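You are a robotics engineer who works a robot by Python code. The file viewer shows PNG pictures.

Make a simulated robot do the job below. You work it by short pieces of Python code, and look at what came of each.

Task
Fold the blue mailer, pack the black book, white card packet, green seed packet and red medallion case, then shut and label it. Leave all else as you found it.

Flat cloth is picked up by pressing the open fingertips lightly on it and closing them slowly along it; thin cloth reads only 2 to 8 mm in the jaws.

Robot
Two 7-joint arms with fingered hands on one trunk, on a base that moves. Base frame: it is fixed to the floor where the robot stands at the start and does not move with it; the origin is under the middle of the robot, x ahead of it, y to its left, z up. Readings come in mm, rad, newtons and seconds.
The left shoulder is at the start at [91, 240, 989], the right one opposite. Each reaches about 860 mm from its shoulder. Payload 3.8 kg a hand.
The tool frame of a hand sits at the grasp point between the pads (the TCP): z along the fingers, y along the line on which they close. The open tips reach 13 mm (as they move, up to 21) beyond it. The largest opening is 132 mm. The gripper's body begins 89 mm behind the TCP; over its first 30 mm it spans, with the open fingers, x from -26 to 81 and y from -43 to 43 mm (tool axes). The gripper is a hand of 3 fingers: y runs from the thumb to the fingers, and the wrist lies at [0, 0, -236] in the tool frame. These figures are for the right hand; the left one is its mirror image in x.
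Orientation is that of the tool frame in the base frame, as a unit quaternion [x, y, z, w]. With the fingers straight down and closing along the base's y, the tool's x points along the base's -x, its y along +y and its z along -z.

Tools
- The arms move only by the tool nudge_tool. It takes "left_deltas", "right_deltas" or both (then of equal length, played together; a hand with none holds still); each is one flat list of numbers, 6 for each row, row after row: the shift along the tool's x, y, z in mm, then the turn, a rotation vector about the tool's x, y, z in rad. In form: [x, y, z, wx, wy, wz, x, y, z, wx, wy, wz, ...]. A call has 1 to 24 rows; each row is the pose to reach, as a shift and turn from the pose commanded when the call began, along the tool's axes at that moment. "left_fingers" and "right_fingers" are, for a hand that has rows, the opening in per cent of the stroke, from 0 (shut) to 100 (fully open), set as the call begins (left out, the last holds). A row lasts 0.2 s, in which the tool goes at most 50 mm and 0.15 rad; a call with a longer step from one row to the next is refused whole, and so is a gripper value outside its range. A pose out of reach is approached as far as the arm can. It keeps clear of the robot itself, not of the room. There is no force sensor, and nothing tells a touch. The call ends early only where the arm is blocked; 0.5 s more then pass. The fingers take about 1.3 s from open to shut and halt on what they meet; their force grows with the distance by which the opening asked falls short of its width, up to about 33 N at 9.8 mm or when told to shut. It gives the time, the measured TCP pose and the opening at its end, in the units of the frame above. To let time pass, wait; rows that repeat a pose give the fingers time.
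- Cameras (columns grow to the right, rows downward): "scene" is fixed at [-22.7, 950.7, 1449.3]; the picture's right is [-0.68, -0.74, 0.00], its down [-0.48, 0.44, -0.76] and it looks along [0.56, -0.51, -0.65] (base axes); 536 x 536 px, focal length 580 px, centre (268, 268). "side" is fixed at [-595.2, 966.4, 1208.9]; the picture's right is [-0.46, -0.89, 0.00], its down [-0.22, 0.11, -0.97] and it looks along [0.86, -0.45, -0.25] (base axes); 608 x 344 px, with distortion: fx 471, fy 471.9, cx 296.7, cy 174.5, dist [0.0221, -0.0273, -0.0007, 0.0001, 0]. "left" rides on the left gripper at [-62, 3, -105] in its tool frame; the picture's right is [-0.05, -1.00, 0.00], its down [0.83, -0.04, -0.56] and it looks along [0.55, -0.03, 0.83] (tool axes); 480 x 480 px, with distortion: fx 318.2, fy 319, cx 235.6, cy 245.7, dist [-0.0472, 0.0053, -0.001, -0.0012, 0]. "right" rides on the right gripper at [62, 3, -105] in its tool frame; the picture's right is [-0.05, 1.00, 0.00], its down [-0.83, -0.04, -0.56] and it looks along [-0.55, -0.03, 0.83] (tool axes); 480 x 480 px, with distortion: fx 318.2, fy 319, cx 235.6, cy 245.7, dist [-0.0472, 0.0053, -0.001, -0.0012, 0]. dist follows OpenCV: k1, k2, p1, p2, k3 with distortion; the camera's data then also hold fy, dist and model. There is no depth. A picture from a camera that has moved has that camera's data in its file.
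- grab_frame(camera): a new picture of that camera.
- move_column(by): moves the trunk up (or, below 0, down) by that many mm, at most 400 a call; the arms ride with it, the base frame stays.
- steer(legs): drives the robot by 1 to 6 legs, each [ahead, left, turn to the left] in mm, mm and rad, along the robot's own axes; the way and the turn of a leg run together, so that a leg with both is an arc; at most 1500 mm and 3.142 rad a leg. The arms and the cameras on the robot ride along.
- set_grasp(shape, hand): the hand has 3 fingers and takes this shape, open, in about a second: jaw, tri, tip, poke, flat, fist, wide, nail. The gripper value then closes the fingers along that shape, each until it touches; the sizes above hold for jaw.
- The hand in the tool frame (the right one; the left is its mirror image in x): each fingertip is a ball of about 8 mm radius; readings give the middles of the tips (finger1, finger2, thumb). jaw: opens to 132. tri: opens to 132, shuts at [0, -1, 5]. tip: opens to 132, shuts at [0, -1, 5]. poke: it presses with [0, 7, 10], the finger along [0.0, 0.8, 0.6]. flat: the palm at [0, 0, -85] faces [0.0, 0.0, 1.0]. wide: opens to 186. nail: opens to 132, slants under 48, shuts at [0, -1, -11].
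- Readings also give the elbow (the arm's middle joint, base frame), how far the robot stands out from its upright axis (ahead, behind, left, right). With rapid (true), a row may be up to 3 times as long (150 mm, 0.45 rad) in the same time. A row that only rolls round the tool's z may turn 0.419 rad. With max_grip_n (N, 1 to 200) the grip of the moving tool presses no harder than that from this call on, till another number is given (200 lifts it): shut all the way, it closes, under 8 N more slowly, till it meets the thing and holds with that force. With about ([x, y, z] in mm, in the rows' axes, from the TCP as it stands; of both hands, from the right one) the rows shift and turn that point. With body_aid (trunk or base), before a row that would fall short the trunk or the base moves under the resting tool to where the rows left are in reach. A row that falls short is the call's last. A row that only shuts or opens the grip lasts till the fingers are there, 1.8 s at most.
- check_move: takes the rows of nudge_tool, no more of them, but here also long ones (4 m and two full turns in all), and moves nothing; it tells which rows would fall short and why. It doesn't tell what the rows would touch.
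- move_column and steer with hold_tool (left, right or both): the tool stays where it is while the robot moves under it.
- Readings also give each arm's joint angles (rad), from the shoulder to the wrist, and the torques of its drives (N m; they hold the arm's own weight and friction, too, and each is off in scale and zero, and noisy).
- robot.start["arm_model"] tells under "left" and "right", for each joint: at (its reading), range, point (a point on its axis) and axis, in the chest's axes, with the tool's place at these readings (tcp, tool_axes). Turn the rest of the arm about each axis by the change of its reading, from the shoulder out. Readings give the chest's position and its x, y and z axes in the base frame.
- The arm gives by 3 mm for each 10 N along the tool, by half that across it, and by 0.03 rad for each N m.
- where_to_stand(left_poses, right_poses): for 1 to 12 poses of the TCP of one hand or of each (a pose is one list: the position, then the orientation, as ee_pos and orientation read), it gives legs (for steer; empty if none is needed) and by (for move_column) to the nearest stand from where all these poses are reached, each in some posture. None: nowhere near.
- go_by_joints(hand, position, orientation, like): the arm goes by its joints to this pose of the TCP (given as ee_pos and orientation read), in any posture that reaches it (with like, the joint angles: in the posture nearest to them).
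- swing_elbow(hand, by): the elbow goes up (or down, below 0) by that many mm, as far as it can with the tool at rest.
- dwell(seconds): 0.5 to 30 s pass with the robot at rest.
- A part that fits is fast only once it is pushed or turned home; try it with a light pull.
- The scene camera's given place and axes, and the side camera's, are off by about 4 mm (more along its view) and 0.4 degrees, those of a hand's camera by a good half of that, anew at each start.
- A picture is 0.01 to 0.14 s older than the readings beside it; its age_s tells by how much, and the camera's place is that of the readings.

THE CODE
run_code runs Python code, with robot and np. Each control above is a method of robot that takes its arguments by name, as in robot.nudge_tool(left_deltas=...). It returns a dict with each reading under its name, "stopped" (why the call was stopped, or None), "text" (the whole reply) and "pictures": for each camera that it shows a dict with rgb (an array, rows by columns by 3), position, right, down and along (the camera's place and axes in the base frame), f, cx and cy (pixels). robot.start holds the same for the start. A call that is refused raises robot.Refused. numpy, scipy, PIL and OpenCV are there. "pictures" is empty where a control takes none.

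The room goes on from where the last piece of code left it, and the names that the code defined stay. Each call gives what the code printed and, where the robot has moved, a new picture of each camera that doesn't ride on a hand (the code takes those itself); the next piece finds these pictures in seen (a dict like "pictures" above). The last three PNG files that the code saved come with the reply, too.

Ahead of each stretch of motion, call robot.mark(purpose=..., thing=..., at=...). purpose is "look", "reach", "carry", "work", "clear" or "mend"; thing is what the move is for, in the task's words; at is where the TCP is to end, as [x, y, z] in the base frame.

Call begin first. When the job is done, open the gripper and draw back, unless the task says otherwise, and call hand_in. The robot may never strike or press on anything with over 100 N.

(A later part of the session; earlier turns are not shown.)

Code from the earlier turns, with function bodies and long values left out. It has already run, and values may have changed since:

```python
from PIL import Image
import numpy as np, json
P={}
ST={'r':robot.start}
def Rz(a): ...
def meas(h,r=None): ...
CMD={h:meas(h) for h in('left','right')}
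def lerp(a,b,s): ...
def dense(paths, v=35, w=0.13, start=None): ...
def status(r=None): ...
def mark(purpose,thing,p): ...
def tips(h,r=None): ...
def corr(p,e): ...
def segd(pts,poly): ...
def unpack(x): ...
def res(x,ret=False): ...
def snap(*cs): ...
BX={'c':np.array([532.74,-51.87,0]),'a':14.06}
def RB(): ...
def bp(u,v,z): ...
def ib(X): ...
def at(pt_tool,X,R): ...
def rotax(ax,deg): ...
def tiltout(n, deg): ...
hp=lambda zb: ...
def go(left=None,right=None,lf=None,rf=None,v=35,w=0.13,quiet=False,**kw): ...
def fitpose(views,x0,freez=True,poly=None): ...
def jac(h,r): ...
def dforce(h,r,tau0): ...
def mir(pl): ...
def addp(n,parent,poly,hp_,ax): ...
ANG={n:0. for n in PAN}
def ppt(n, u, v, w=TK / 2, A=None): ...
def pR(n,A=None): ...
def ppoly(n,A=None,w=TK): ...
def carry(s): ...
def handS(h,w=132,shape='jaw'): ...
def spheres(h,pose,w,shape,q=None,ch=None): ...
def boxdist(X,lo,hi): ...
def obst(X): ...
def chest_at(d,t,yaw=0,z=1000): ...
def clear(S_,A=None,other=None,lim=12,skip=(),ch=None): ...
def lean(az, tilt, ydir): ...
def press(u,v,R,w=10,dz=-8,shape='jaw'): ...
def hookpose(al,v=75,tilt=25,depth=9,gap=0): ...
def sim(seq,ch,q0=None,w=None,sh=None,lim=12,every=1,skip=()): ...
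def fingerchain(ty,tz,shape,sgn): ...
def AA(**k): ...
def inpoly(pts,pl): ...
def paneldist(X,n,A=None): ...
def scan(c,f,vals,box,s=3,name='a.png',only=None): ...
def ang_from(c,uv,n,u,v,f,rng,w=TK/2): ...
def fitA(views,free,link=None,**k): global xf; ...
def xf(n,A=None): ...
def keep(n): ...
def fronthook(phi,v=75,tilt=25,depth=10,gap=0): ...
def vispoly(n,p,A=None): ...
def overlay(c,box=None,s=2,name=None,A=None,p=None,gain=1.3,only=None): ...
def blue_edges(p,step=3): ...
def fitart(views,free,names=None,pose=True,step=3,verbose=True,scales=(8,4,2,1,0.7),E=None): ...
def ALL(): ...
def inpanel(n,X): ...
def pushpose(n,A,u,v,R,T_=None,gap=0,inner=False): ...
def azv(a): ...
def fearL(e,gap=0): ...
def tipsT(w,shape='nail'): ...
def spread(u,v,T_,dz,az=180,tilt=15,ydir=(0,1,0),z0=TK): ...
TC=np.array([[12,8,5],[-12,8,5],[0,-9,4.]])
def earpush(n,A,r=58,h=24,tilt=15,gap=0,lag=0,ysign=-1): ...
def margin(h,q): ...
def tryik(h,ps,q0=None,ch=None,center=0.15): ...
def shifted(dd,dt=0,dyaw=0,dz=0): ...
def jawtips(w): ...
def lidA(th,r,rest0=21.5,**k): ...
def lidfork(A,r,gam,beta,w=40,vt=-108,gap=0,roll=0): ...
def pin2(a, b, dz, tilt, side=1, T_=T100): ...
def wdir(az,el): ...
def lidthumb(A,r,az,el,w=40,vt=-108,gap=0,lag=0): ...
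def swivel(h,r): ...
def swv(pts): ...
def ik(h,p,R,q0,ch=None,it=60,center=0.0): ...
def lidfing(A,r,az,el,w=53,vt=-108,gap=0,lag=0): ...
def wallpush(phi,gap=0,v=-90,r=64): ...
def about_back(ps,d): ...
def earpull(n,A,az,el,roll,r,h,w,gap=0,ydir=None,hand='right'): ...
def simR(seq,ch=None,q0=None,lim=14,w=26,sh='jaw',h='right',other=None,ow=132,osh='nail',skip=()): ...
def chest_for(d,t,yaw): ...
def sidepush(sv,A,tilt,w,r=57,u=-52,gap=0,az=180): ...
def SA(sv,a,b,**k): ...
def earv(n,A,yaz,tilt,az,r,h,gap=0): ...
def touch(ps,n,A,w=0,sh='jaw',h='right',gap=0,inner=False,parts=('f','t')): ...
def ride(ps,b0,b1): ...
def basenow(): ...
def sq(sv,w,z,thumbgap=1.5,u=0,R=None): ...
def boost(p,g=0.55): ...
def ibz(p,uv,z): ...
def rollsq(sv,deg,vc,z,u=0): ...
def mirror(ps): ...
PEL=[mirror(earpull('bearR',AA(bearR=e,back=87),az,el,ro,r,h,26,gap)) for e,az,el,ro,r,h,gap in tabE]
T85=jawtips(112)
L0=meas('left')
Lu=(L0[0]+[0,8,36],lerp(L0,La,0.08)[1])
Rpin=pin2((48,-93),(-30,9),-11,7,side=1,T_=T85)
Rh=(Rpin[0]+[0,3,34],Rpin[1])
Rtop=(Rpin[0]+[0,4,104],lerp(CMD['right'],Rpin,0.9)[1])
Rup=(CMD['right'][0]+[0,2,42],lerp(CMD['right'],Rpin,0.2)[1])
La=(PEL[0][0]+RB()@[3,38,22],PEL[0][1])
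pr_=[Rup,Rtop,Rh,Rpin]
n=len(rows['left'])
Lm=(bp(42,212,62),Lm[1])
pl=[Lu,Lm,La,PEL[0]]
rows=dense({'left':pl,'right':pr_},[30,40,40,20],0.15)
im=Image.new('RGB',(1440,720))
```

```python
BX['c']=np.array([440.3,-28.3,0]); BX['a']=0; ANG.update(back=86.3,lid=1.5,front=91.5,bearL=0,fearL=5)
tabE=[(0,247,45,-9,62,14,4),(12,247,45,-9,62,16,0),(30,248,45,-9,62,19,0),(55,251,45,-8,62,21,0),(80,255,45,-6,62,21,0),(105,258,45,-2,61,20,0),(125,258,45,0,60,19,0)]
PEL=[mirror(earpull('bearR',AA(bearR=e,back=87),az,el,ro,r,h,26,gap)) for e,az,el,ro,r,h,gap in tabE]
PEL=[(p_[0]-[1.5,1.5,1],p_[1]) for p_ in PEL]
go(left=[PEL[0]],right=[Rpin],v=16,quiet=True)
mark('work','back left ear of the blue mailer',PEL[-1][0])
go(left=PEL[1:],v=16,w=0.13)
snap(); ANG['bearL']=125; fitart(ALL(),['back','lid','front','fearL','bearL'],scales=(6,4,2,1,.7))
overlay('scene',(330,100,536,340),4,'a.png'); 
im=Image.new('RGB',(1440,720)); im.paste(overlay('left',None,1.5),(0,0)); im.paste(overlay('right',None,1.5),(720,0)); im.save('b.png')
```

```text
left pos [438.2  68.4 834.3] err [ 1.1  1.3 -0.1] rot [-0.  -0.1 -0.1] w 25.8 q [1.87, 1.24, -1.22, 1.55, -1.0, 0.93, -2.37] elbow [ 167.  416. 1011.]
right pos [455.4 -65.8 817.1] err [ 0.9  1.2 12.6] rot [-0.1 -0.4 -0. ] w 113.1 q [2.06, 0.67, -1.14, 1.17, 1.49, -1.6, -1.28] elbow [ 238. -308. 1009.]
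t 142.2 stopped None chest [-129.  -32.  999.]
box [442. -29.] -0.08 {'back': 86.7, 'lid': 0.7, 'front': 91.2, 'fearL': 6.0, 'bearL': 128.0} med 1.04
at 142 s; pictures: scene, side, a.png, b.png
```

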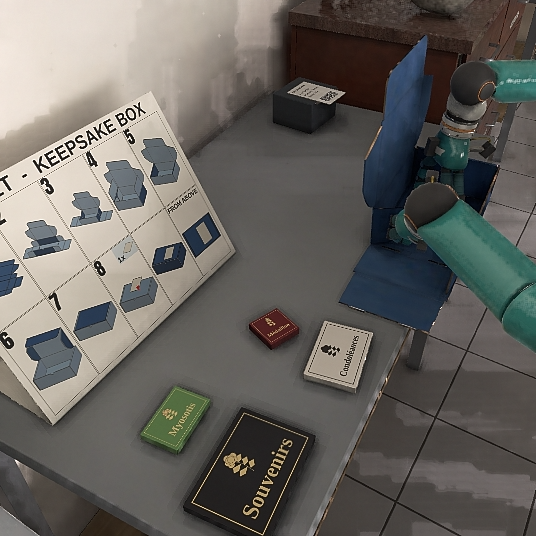

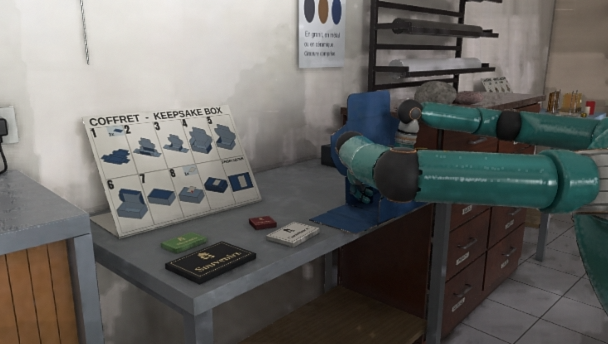

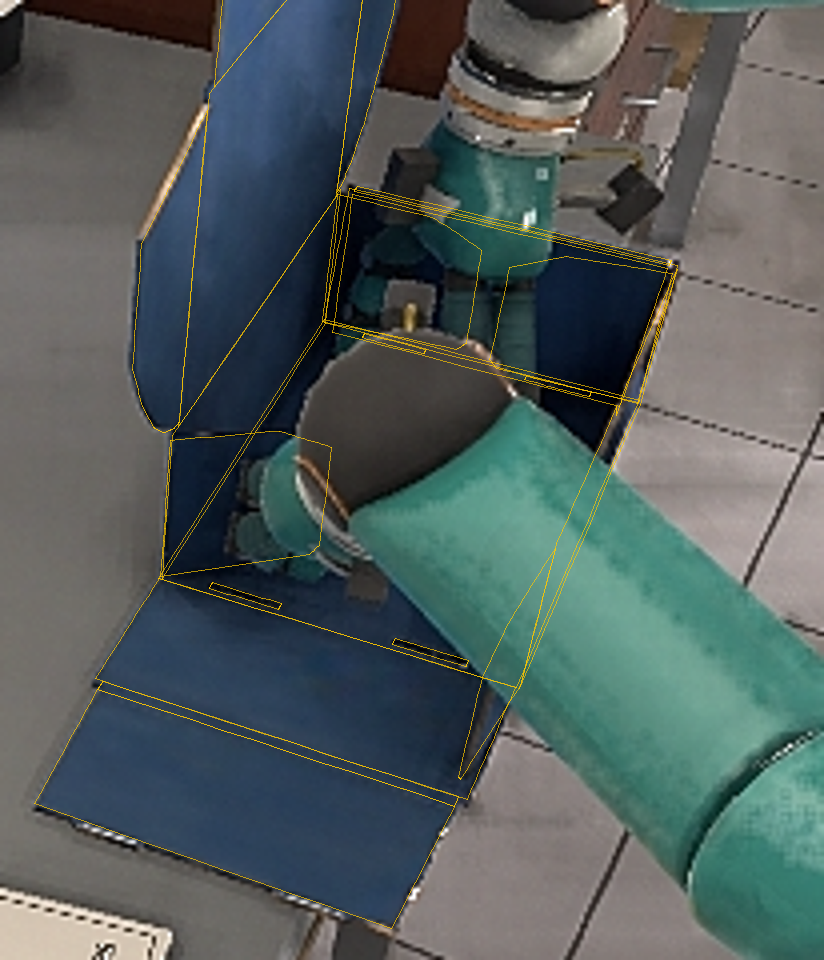

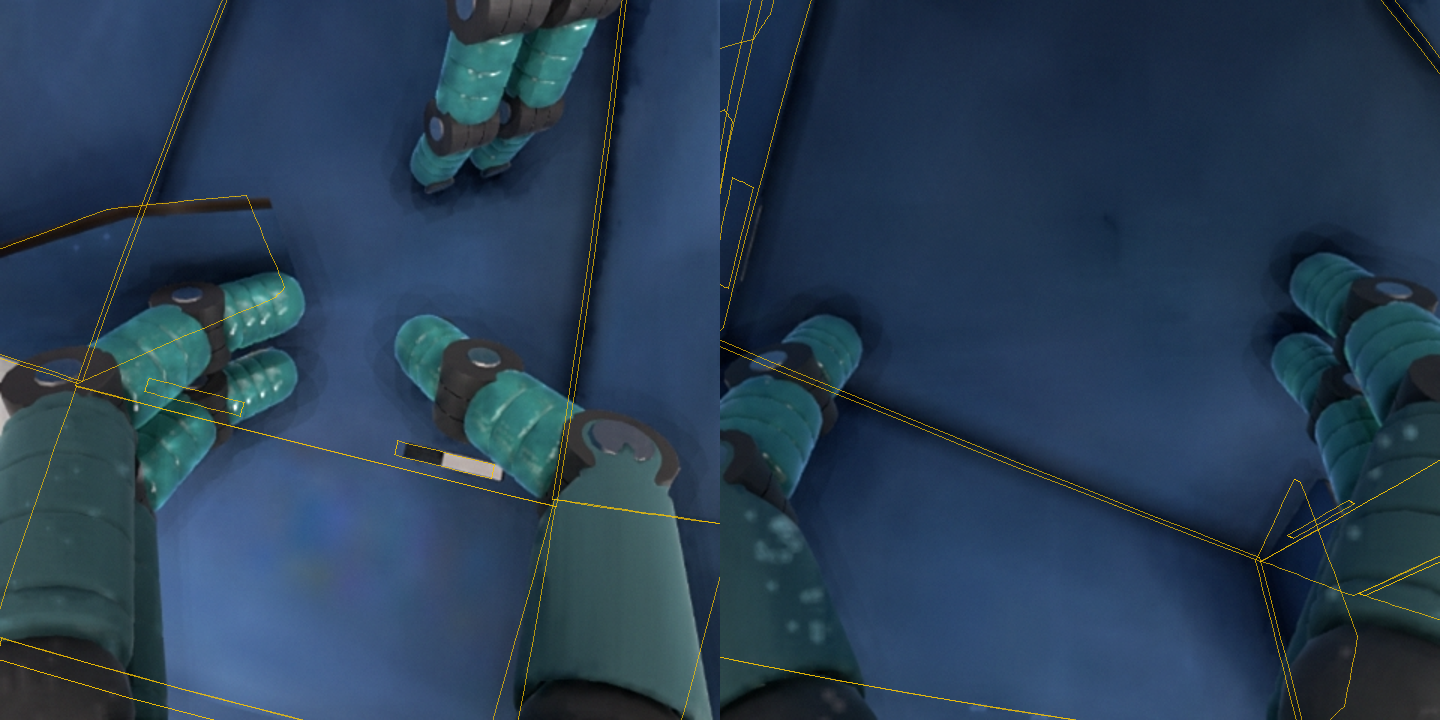

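```python
keep('bearL126'); BX['c']=np.array([440.3,-28.6,0]); BX['a']=-0.05; ANG.update(back=86.3,lid=1.2,front=91.5,bearL=86,fearL=6)
retL=[mirror(earpull('bearR',AA(bearR=e),az,45,0,61,h,26,g)) for e,az,h,g in((102,258,21,0),(80,256,28,5))]
tabF=[(6,78,16,175,12,8),(14,75,16,170,15,0),(32,62,15,155,24,0),(55,50,13,135,38,0),(90,44,12,110,50,0),(120,40,12,100,52,0)]
PFL=[touch(earv('fearL',AA(fearL=e),ya,tl,az,60,h,g),'fearL',AA(fearL=e),gap=g,h='left') for e,ya,tl,az,h,g in tabF]
for p_ in PFL: print(ib(TC@p_[1].T+p_[0]).round().tolist())
o1=lerp(retL[-1],PFL[0],0.4); o1=(bp(-30,185,100),o1[1]); o2=lerp(retL[-1],PFL[0],0.8); o2=(bp(-108,186,96),o2[1])
rows=dense({'left':[o1,o2,PFL[0]]},35,0.15,start={'left':retL[-1]})['left']
q=simR([(r_,AA(),8) for r_ in rows]+[(p_,AA(fearL=t[0]),0) for p_,t in zip(PFL,tabF)],h='left',ow=112,osh='jaw',lim=14)
```

```text
[[-113.0, 187.0, 7.0], [-91.0, 182.0, 13.0], [-106.0, 168.0, 11.0]]
[[-97.0, 187.0, 9.0], [-74.0, 181.0, 16.0], [-90.0, 168.0, 13.0]]
[[-76.0, 187.0, 18.0], [-56.0, 176.0, 25.0], [-74.0, 167.0, 22.0]]
[[-53.0, 178.0, 33.0], [-35.0, 163.0, 38.0], [-55.0, 157.0, 37.0]]
[[-14.0, 156.0, 45.0], [2.0, 139.0, 50.0], [-19.0, 136.0, 50.0]]
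[[-12.0, 126.0, 47.0], [3.0, 108.0, 51.0], [-17.0, 107.0, 52.0]]
0 ok m0.58 j7 q7 -2.4 elb [ 134.  431. 1086.] cab 565 []
1 ok m0.61 j1 q7 -2.2 elb [ 120.  437. 1102.] cab 575 []
2 ok m0.51 j1 q7 -2.0 elb [ 109.  440. 1116.] cab 584 []
3 ok m0.41 j1 q7 -1.8 elb [  99.  442. 1129.] cab 592 []
4 ok m0.35 j1 q7 -1.5 elb [  91.  444. 1136.] cab 595 []
5 ok m0.30 j1 q7 -1.3 elb [  86.  444. 1142.] cab 593 []
6 ok m0.26 j1 q7 -1.1 elb [  84.  443. 1147.] cab 592 []
7 ok m0.25 j1 q7 -0.9 elb [  85.  440. 1151.] cab 592 []
8 ok m0.38 j1 q7 -0.7 elb [ 104.  433. 1138.] cab 584 ['f2-fearL 11']
9 ok m0.38 j4 q7 -0.6 elb [ 122.  424. 1125.] cab 577 ['f2-fearL 9']
10 ok m0.40 j4 q7 -0.5 elb [ 140.  414. 1110.] cab 570 ['f2-fearL 8', 'f2-sideL 7']
11 ok m0.40 j4 q7 -0.5 elb [ 140.  414. 1110.] cab 573 ['f2-fearL 8', 'f2-sideL 8']
12 ok m0.46 j4 q7 -0.6 elb [ 142.  413. 1109.] cab 570 ['f2-fearL 0', 'f2-sideL 6']
13 ok m0.57 j4 q7 -1.0 elb [ 143.  411. 1111.] cab 564 ['f2-fearL 0', 'f2-sideL 8', 'f2-spineL 12']
14 ok m0.57 j1 q7 -1.3 elb [ 156.  395. 1113.] cab 545 ['t0-front 9', 'f2-fearL 0']
15 ok m0.59 j1 q7 -1.6 elb [ 186.  355. 1108.] cab 519 ['f2-bearL 6', 't1-fearL 0']
16 ok m0.60 j1 q7 -1.7 elb [ 199.  332. 1106.] cab 486 ['f1-bearL -3', 't1-fearL 0']
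at 142 s; pictures: none, as the robot has not moved
```

```python
tabF=[(6,78,16,175,12,8,60),(14,75,16,170,15,0,60),(32,62,15,155,24,0,59),(55,50,13,135,38,0,56),(90,42,12,110,52,0,48),(120,38,14,95,56,0,47)]
PFL=[touch(earv('fearL',AA(fearL=e),ya,tl,az,r,h,g),'fearL',AA(fearL=e),gap=g,h='left') for e,ya,tl,az,h,g,r in tabF]
q=simR([(p_,AA(fearL=t[0]),0) for p_,t in zip(PFL,tabF)],h='left',ow=112,osh='jaw',lim=14)
for p_ in PFL: print(ib(TC@p_[1].T+p_[0]).round().tolist())
mark('clear','back left ear of the blue mailer',retL[-1][0])
go(left=retL,v=20,quiet=True)
mark('reach','front left ear of the blue mailer',PFL[0][0])
go(left=[o1,o2,PFL[0]],lf=0,v=[38,38,28],w=0.15)
snap(); fitart(ALL(),['back','lid','front','fearL','bearL'],scales=(6,4,2,1,.7))
overlay('scene',(330,100,536,340),4,'a.png'); overlay('side',(290,110,460,260),6,'c.png')
im=Image.new('RGB',(1440,720)); im.paste(overlay('left',None,1.5),(0,0)); im.paste(overlay('right',None,1.5),(720,0)); im.save('b.png')
```

```text
0 ok m0.40 j4 q7 -0.5 elb [ 140.  414. 1110.] cab 573 ['f2-fearL 8', 'f2-sideL 8']
1 ok m0.46 j4 q7 -0.6 elb [ 142.  413. 1109.] cab 570 ['f2-fearL 0', 'f2-sideL 6']
2 ok m0.57 j4 q7 -1.0 elb [ 143.  411. 1111.] cab 564 ['f2-fearL 0', 'f2-sideL 8', 'f2-spineL 13']
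3 ok m0.57 j1 q7 -1.3 elb [ 156.  395. 1114.] cab 543 ['t0-front 8', 'f2-fearL 0']
4 ok m0.58 j1 q7 -1.6 elb [ 181.  362. 1112.] cab 517 ['f2-bearL 14', 't1-fearL 0']
5 ok m0.59 j1 q7 -1.7 elb [ 191.  345. 1109.] cab 494 ['f2-bearL 5', 't1-fearL 0']
[[-113.0, 187.0, 7.0], [-91.0, 182.0, 13.0], [-106.0, 168.0, 11.0]]
[[-97.0, 187.0, 9.0], [-74.0, 181.0, 16.0], [-90.0, 168.0, 13.0]]
[[-77.0, 186.0, 18.0], [-56.0, 176.0, 25.0], [-75.0, 166.0, 22.0]]
[[-56.0, 175.0, 33.0], [-39.0, 160.0, 38.0], [-59.0, 155.0, 37.0]]
[[-26.0, 155.0, 47.0], [-10.0, 137.0, 52.0], [-31.0, 135.0, 52.0]]
[[-24.0, 130.0, 50.0], [-9.0, 111.0, 55.0], [-30.0, 111.0, 56.0]]
left pos [336.1 148.6 818. ] err [0.7 0.4 3.2] rot [ 0.1 -0.3  0.1] w 0.0 q [2.14, 1.35, -1.45, 2.12, -1.66, 1.34, -0.49] elbow [ 148.  426. 1074.]
right pos [455.3 -65.3 817.1] err [ 0.8  1.7 12.6] rot [-0.1 -0.4 -0.1] w 112.9 q [2.06, 0.67, -1.14, 1.17, 1.48, -1.59, -1.28] elbow [ 239. -309. 1007.]
t 146.3 stopped None chest [-130.  -30. 1002.]
box [439.6 -28.5] 0.15 {'back': 85.6, 'lid': 1.6, 'front': 91.3, 'fearL': 3.6, 'bearL': 84.7} med 0.65
at 147 s; pictures: scene, side, a.png, c.png, b.png
```

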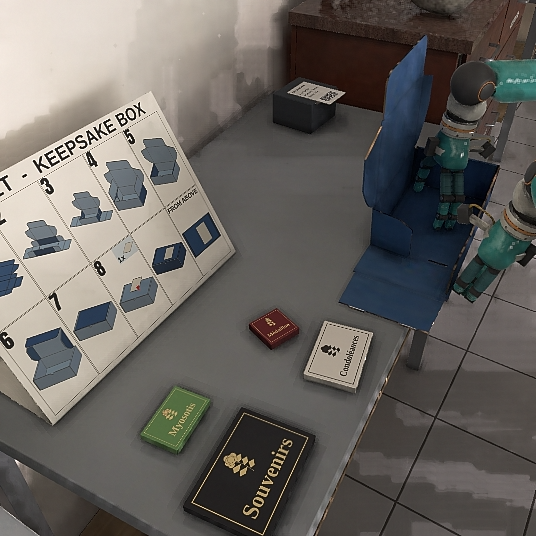

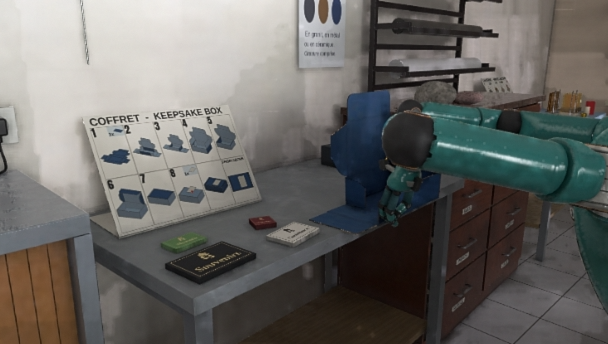

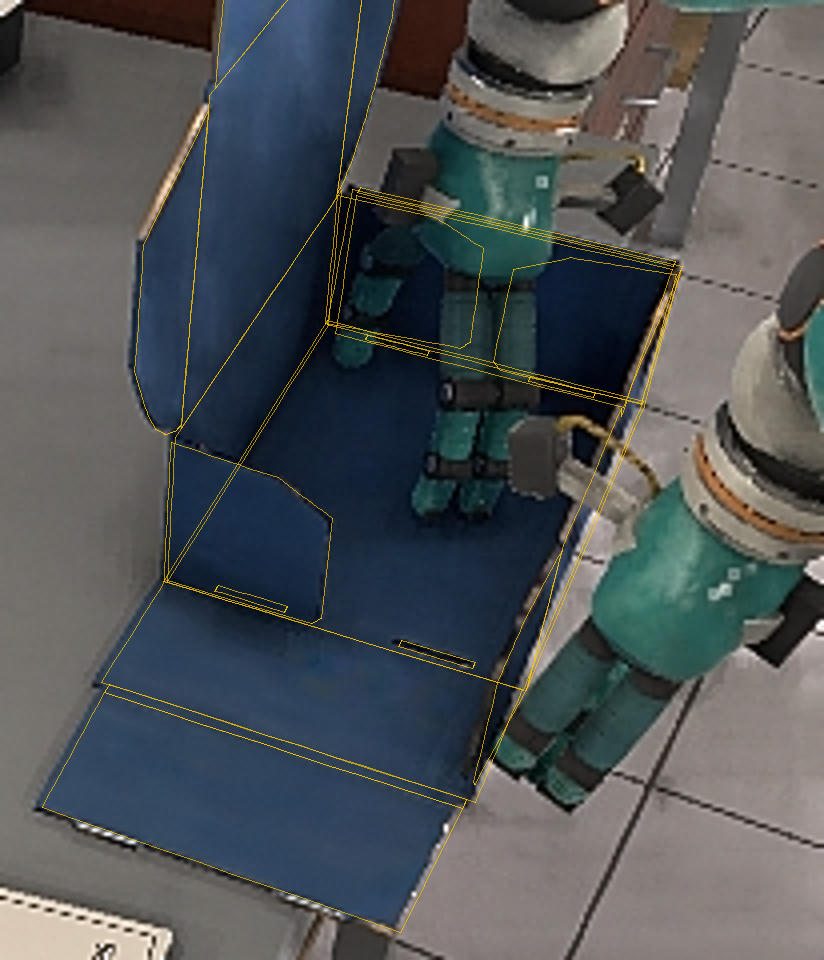

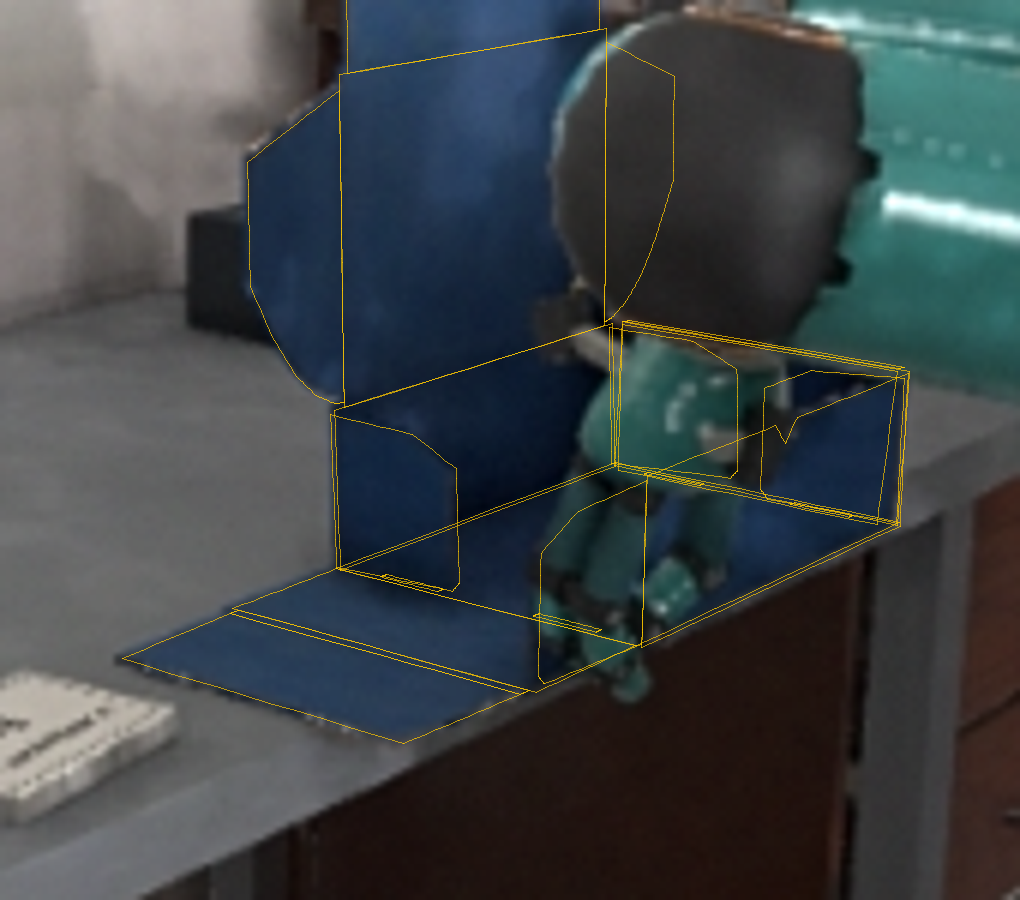

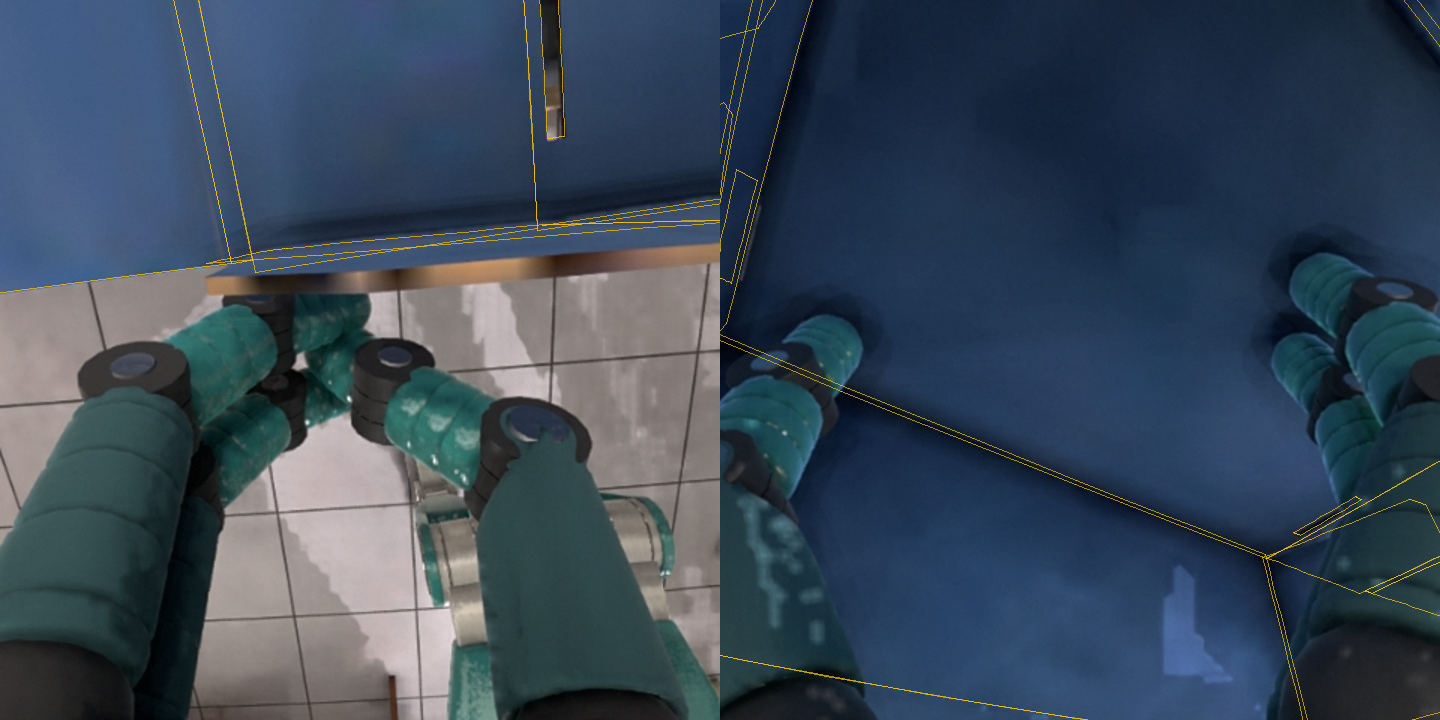

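```python
BX['c']=np.array([440.2,-28.6,0]); BX['a']=0; ANG.update(back=86,lid=1.5,front=90,bearL=85)
mark('work','front left ear of the blue mailer',PFL[-1][0])
go(left=PFL[1:3],v=12,quiet=True)
snap('scene','side','left'); ANG['fearL']=35; fitart([P[c] for c in('scene','side','left')],['front','fearL'],scales=(6,4,2,1,.7),pose=False)
if 22<ANG['fearL']<55 and ANG['front']<96:
    go(left=PFL[3:],v=16)
    snap(); ANG['fearL']=124; fitart(ALL(),['front','fearL','bearL'],scales=(6,4,2,1,.7),pose=False)
overlay('scene',(330,100,536,340),4,'a.png'); overlay('side',(290,110,460,260),6,'c.png')
im=Image.new('RGB',(1440,720)); im.paste(overlay('left',None,1.5,p=boost(P['left'],.8)),(0,0)); im.paste(overlay('right',None,1.5),(720,0)); im.save('b.png')
```

```text
box [440.2 -28.6] 0.0 {'front': 91.1, 'fearL': 30.1} med 0.8
left pos [418.7  90.1 861.2] err [1.2 1.8 2.6] rot [ 0.2 -0.1 -0.1] w 0.0 q [2.2, 1.09, -1.39, 1.45, -1.23, 1.43, -1.64] elbow [ 197.  355. 1067.]
right pos [455.8 -65.5 817. ] err [ 1.3  1.5 12.5] rot [-0.1 -0.5 -0.3] w 111.3 q [2.07, 0.67, -1.14, 1.18, 1.49, -1.6, -1.27] elbow [ 240. -309. 1004.]
t 151.7 stopped None chest [-130.  -30.  997.]
box [440.2 -28.6] 0.0 {'front': 88.7, 'fearL': 109.6, 'bearL': 89.2} med 1.3
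at 152 s; pictures: scene, side, a.png, c.png, b.png
```

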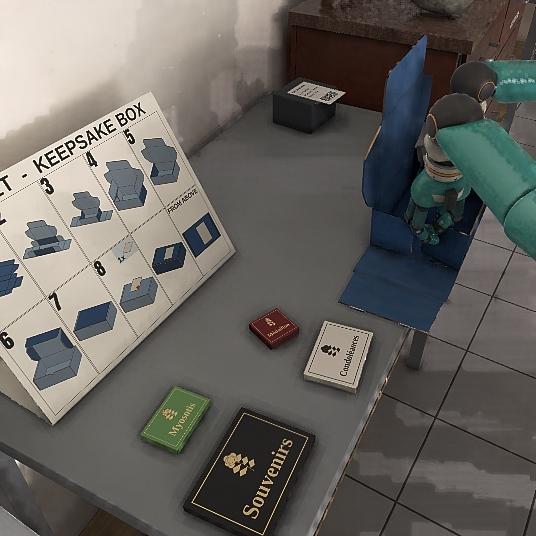

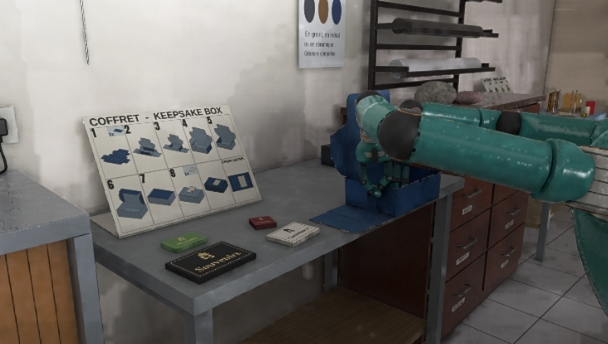

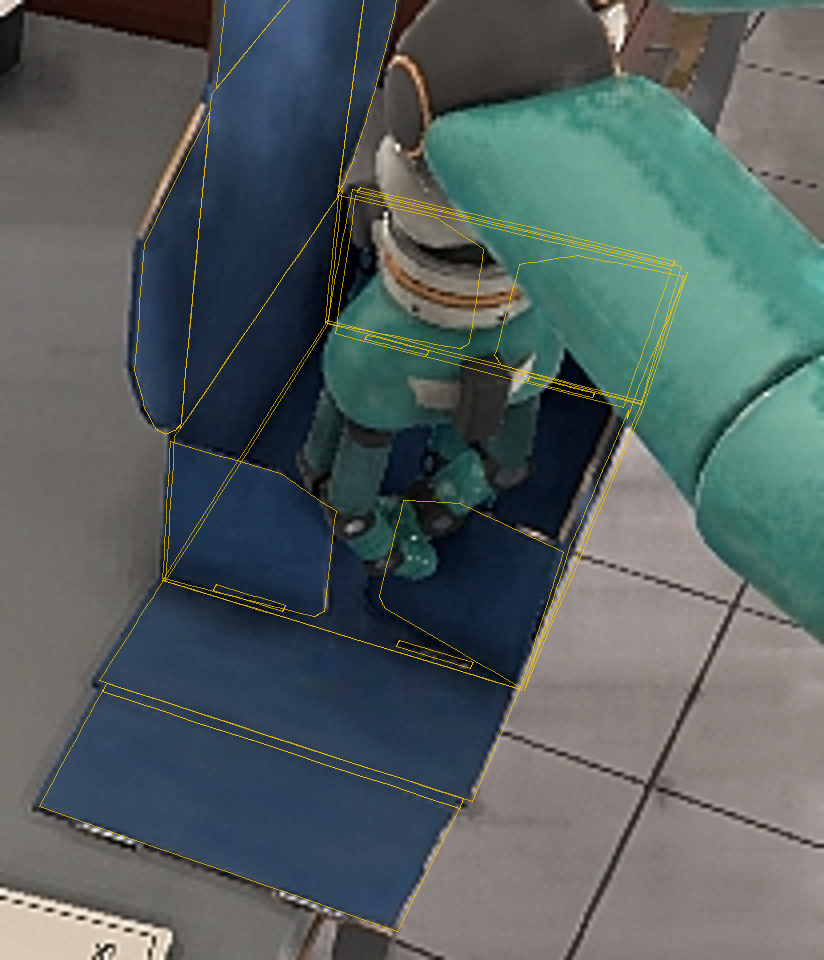

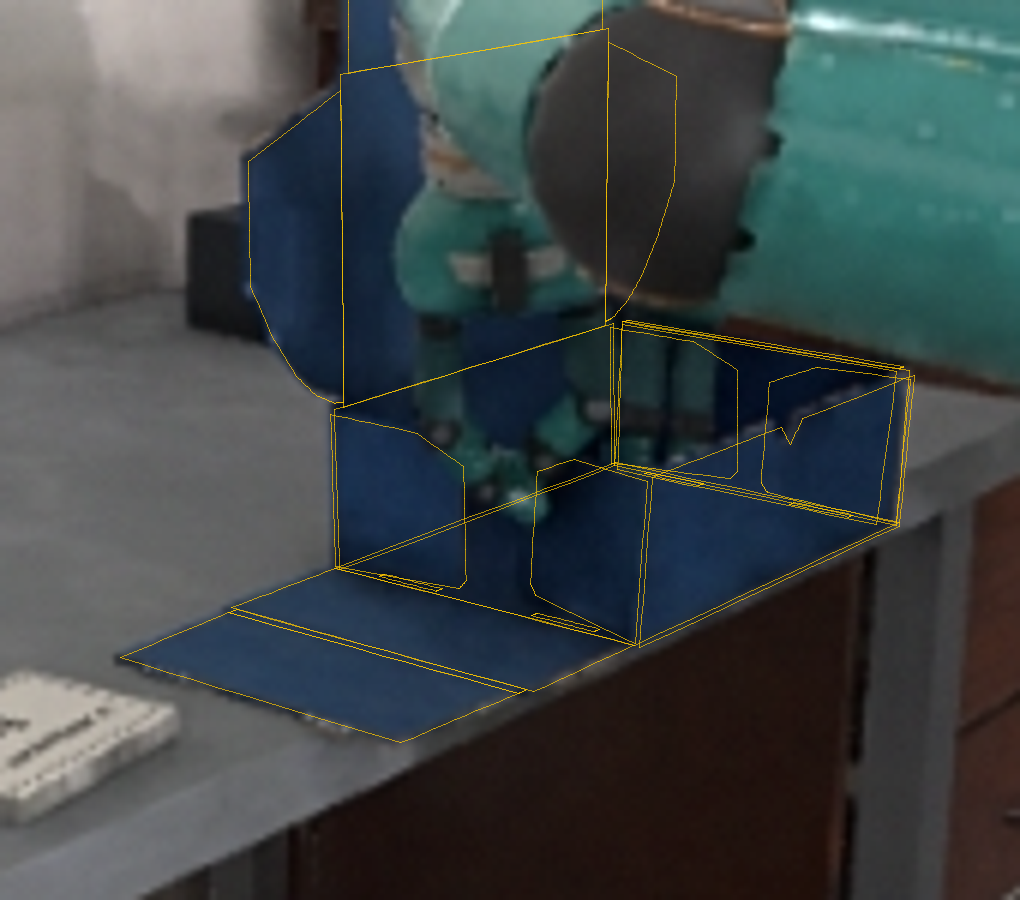

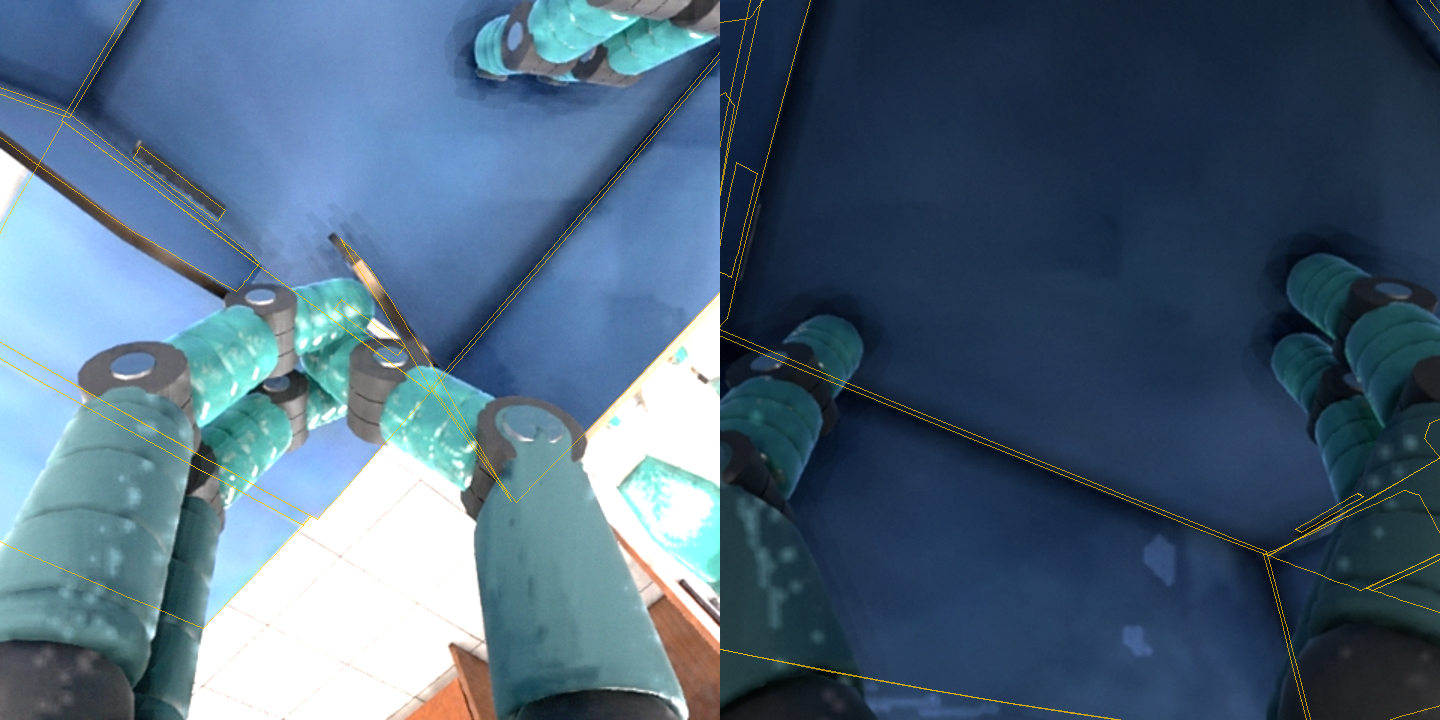

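```python
hp=bp(-80,120.5,0); c0=CMD['left']; tp=tips('left'); k=(tp@pR('fearL')[:,2]).argmax(); print(inpanel('fearL',tp))
d_=Rz(-18)@(tp[k]-hp)+hp-tp[k]; p1=(c0[0]+d_-[0,0,2],Rz(-6)@c0[1])
q=simR([(p1,AA(fearL=127),0)],h='left',ow=112,osh='jaw',lim=14)
go(left=[p1],v=10)
snap(); ANG['fearL']=126; fitart(ALL(),['front','fearL','bearL'],scales=(6,4,2,1,.7),pose=False)
overlay('scene',(330,100,536,340),4,'a.png')
overlay('left',None,2,'b.png')
```

```text
[[-137.7  188.6  -10.8]
 [-132.9  166.5  -21.9]
 [-138.1  179.7  -19.4]]
0 ok m0.58 j1 q7 -1.8 elb [ 197.  333. 1107.] cab 471 ['f1-bearL 12', 't2-fearL -10']
left pos [412.2  70.2 857.9] err [1.5 1.9 1.3] rot [-0.  -0.4 -0. ] w 0.0 q [2.2, 1.04, -1.37, 1.45, -1.23, 1.43, -1.7] elbow [ 205.  343. 1065.]
right pos [454.8 -65.1 817.2] err [ 0.3  1.9 12.7] rot [ 0.2 -0.2 -0.2] w 112.2 q [2.07, 0.67, -1.14, 1.17, 1.49, -1.6, -1.28] elbow [ 240. -309. 1004.]
t 152.8 stopped None chest [-130.  -30.  997.]
box [440.2 -28.6] 0.0 {'front': 89.1, 'fearL': 136.0, 'bearL': 84.1} med 1.3
at 153 s; pictures: scene, side, a.png, b.png
```

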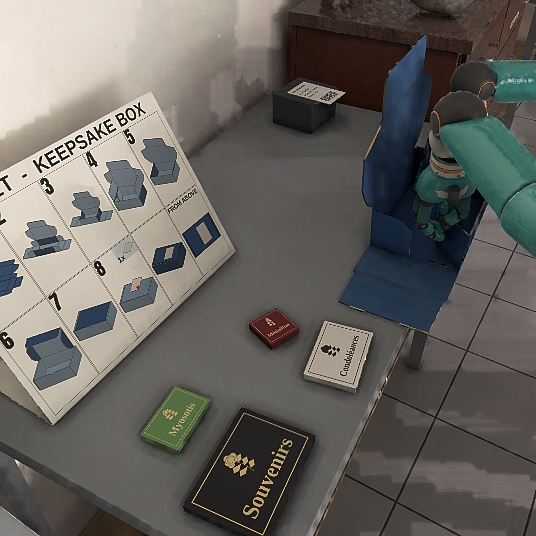

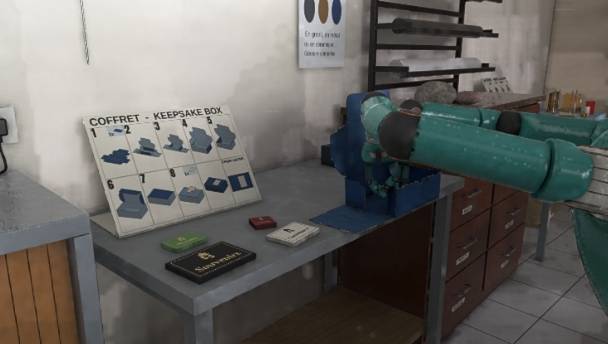

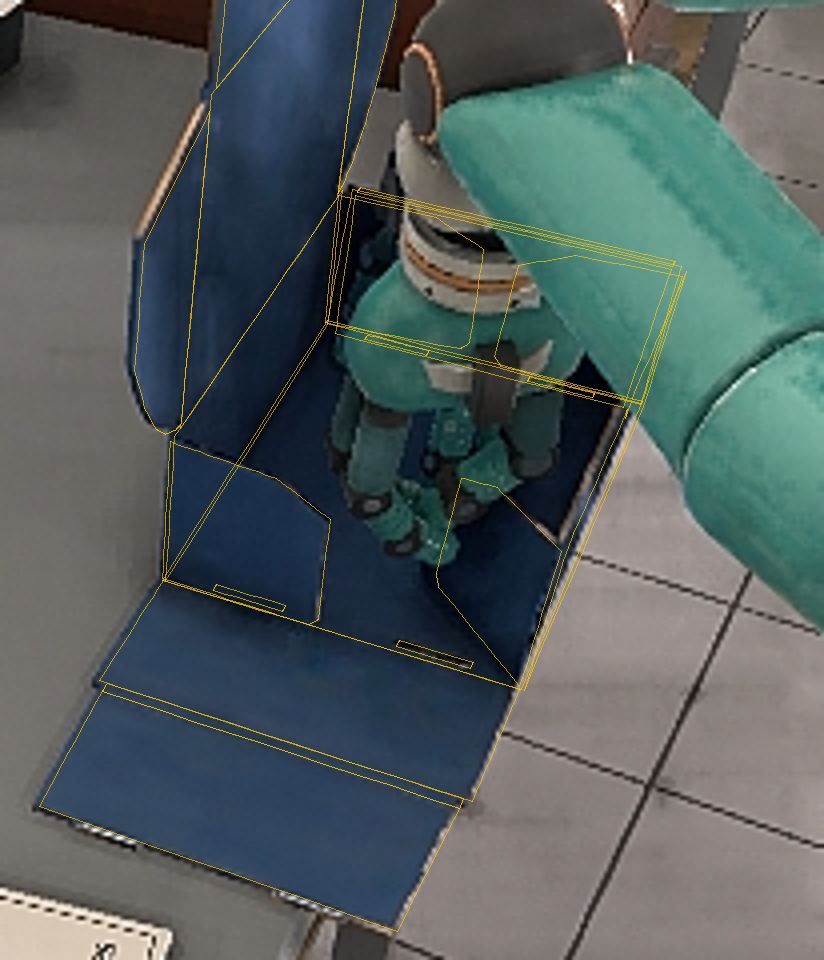

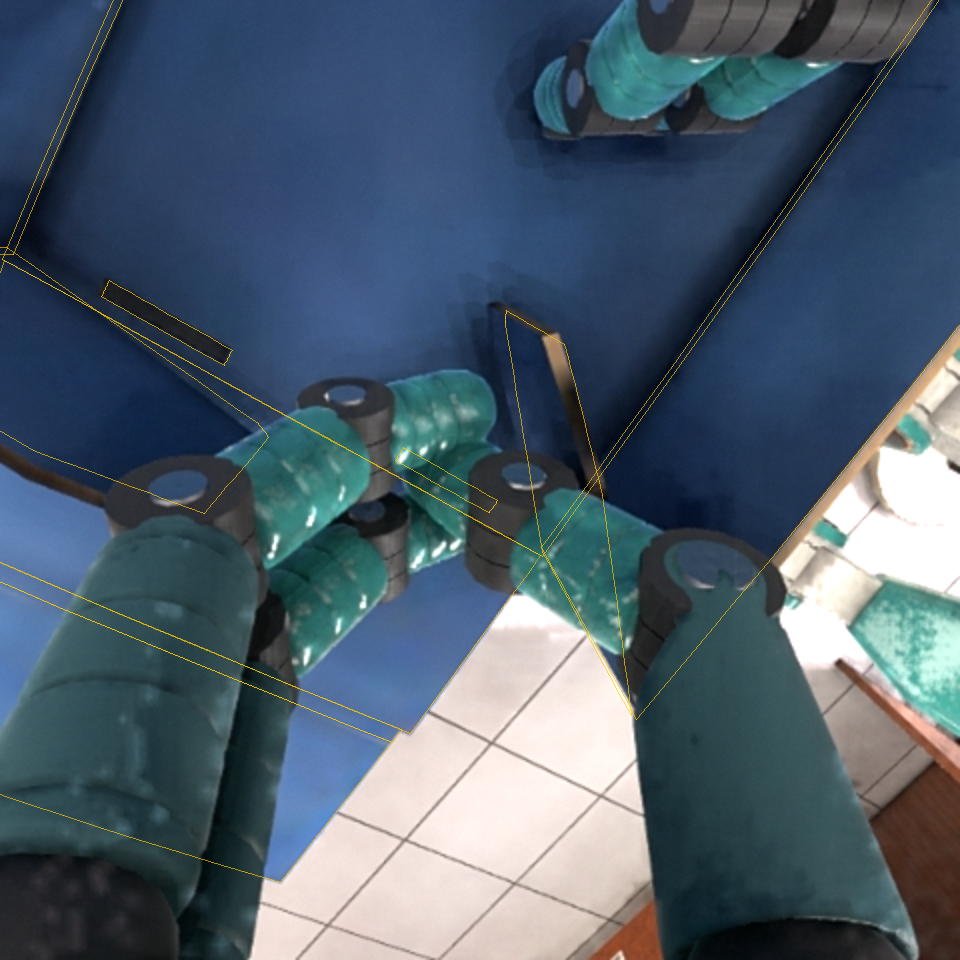

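```python
keep('fearL135'); BX['c']=np.array([440.2,-28.6,0]); BX['a']=0; ANG.update(front=90,fearL=92,bearL=85)
def sidethumb(A,tilt,w,r=57,u=-52,gap=0,yaz=90):
    R=lean(180,tilt,azv(yaz)); return pushpose('innerL',A,u,206+r,R,jawtips(w)[2:],gap)
S0=sidethumb(AA(),45,60,u=-95,gap=-9,yaz=100); S1=sidethumb(AA(),45,60,u=-58,gap=28,yaz=100)
tabS=[(12,0,45,-57,100),(28,0,45,-54,99),(50,0,38,-48,96),(72,0,26,-33,93),(88,0,16,-16,90),(90,25,12,-10,90),(90,50,10,-7,90),(90,72,8,-6,90),(90,92,8,-6,90),(90,112,8,-6,90)]
PSL=[touch(sidethumb(SA(1,a,b),tl,60,u=u,yaz=ya,r=57 if b==0 else 55),'innerL',SA(1,a,b),60,parts=('t',),h='left') for a,b,tl,u,ya in tabS]
relL=[(PFL[-1][0],PFL[-1][1]),touch(earv('fearL',AA(fearL=80),46,12,115,50,52,3),'fearL',AA(fearL=80),gap=3,h='left')]
mid=lerp(relL[-1],S0,0.6); mid=(mid[0]+[0,6,16],mid[1])
rows=dense({'left':[mid,S0,S1]},35,0.15,start={'left':relL[-1]})['left']
q=simR([(r_,AA(),min(60,15*(i+1))) for i,r_ in enumerate(rows)]+[(p_,SA(1,t[0],t[1]),60) for p_,t in zip(PSL,tabS)],h='left',ow=112,osh='jaw',lim=14)
for p_ in [S0,S1]+PSL: print(ib(jawtips(60)@p_[1].T+p_[0]).round().tolist())
```

```text
0 ok m0.54 j1 q7 -1.4 elb [ 151.  399. 1115.] cab 557 []
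1 ok m0.52 j1 q7 -1.2 elb [ 128.  423. 1116.] cab 580 []
2 ok m0.50 j1 q7 -1.0 elb [ 105.  443. 1116.] cab 595 []
3 ok m0.43 j4 q7 -0.9 elb [  82.  460. 1114.] cab 610 []
4 ok m0.33 j4 q7 -0.7 elb [  60.  474. 1111.] cab 627 []
5 ok m0.22 j4 q7 -0.4 elb [  42.  487. 1101.] cab 643 []
6 ok m0.13 j4 q7 -0.2 elb [  26.  497. 1088.] cab 659 ['t2-innerL 9']
7 ok m0.05 j4 q7 0.0 elb [  14.  505. 1071.] cab 676 ['t2-innerL 13']
8 ok m0.13 j4 q7 0.0 elb [  32.  503. 1056.] cab 671 ['t2-innerL 5']
9 ok m0.20 j4 q7 0.0 elb [  48.  498. 1043.] cab 667 ['t1-innerL 2', 'f2-table 7']
10 ok m0.19 j4 q7 -0.0 elb [  37.  499. 1063.] cab 671 ['t1-innerL 0', 'f2-table 6']
11 ok m0.20 j4 q7 -0.1 elb [  31.  495. 1089.] cab 669 ['t1-innerL 0']
12 ok m0.22 j1 q7 -0.3 elb [  42.  478. 1122.] cab 654 ['t0-innerL 0']
13 ok m0.26 j1 q7 -0.5 elb [  99.  427. 1155.] cab 593 ['t1-innerL 0']
14 ok m0.35 j1 q7 -0.7 elb [ 150.  371. 1159.] cab 541 ['t1-innerL 0']
15 ok m0.39 j1 q7 -0.7 elb [ 175.  334. 1154.] cab 500 ['t2-innerL 0']
16 ok m0.43 j1 q7 -0.7 elb [ 189.  313. 1146.] cab 477 ['t2-innerL 0']
17 ok m0.47 j1 q7 -0.6 elb [ 198.  300. 1137.] cab 463 ['t2-innerL 0']
18 ok m0.50 j1 q7 -0.6 elb [ 203.  298. 1128.] cab 456 ['f2-sideL 11', 'f2-spineL 11', 't2-innerL 0']
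19 ok m0.53 j1 q7 -0.6 elb [ 206.  300. 1118.] cab 455 ['f2-bearL 7', 'f2-fearL 12', 'f2-sideL 8', 'f2-spineL 10', 't2-innerL 0']
[[-110.0, 338.0, -15.0], [-93.0, 341.0, 2.0], [-95.0, 263.0, 1.0]]
[[-73.0, 338.0, -52.0], [-56.0, 341.0, -35.0], [-58.0, 263.0, -36.0]]
[[-72.0, 343.0, -23.0], [-55.0, 346.0, -6.0], [-57.0, 268.0, -7.0]]
[[-68.0, 341.0, 15.0], [-51.0, 344.0, 32.0], [-54.0, 266.0, 30.0]]
[[-62.0, 329.0, 63.0], [-43.0, 331.0, 78.0], [-48.0, 253.0, 75.0]]
[[-47.0, 272.0, 118.0], [-25.0, 273.0, 128.0], [-33.0, 195.0, 125.0]]
[[-27.0, 223.0, 137.0], [-4.0, 223.0, 143.0], [-16.0, 146.0, 141.0]]
[[-22.0, 183.0, 135.0], [2.0, 183.0, 140.0], [-10.0, 106.0, 138.0]]
[[-19.0, 161.0, 124.0], [5.0, 161.0, 128.0], [-7.0, 84.0, 127.0]]
[[-18.0, 147.0, 108.0], [6.0, 147.0, 111.0], [-6.0, 70.0, 110.0]]
[[-18.0, 140.0, 89.0], [6.0, 140.0, 92.0], [-6.0, 63.0, 91.0]]
[[-18.0, 140.0, 69.0], [6.0, 140.0, 72.0], [-6.0, 63.0, 71.0]]
at 153 s; pictures: none, as the robot has not moved
```

```python
mark('clear','front left ear of the blue mailer',relL[-1][0])
go(left=relL,v=20,quiet=True)
mark('reach','left side wall of the blue mailer',S0[0])
go(left=[mid,S0],lf=45,v=36,w=0.15)
snap(); fitart(ALL(),['back','lid','front','fearL','bearL'],scales=(6,4,2,1,.7))
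overlay('scene',(330,100,536,340),4,'a.png'); overlay('left',None,2,'b.png'); print(ib(tips('left')).round(1))
```

```text
left pos [337.3 272.7 801.7] err [-1.7 -0.4  1.6] rot [ 0.1 -0.2  0. ] w 59.7 q [1.8, 1.83, -1.45, 2.46, -2.45, 0.99, 0.03] elbow [  14.  507. 1068.]
right pos [454.7 -64.9 816.7] err [ 0.2  2.1 12.2] rot [ 0.1 -0.2 -0.1] w 111.6 q [2.06, 0.67, -1.14, 1.17, 1.48, -1.59, -1.28] elbow [ 236. -305. 1010.]
t 157.2 stopped None chest [-130.  -32. 1000.]
box [442.4 -28. ] 0.02 {'back': 87.4, 'lid': -0.5, 'front': 92.7, 'fearL': 108.2, 'bearL': 96.0} med 0.54
[[ -96.9  340.1    2.9]
 [-112.5  337.   -13.2]
 [ -99.6  261.2    2.5]]
at 157 s; pictures: scene, side, a.png, b.png
```

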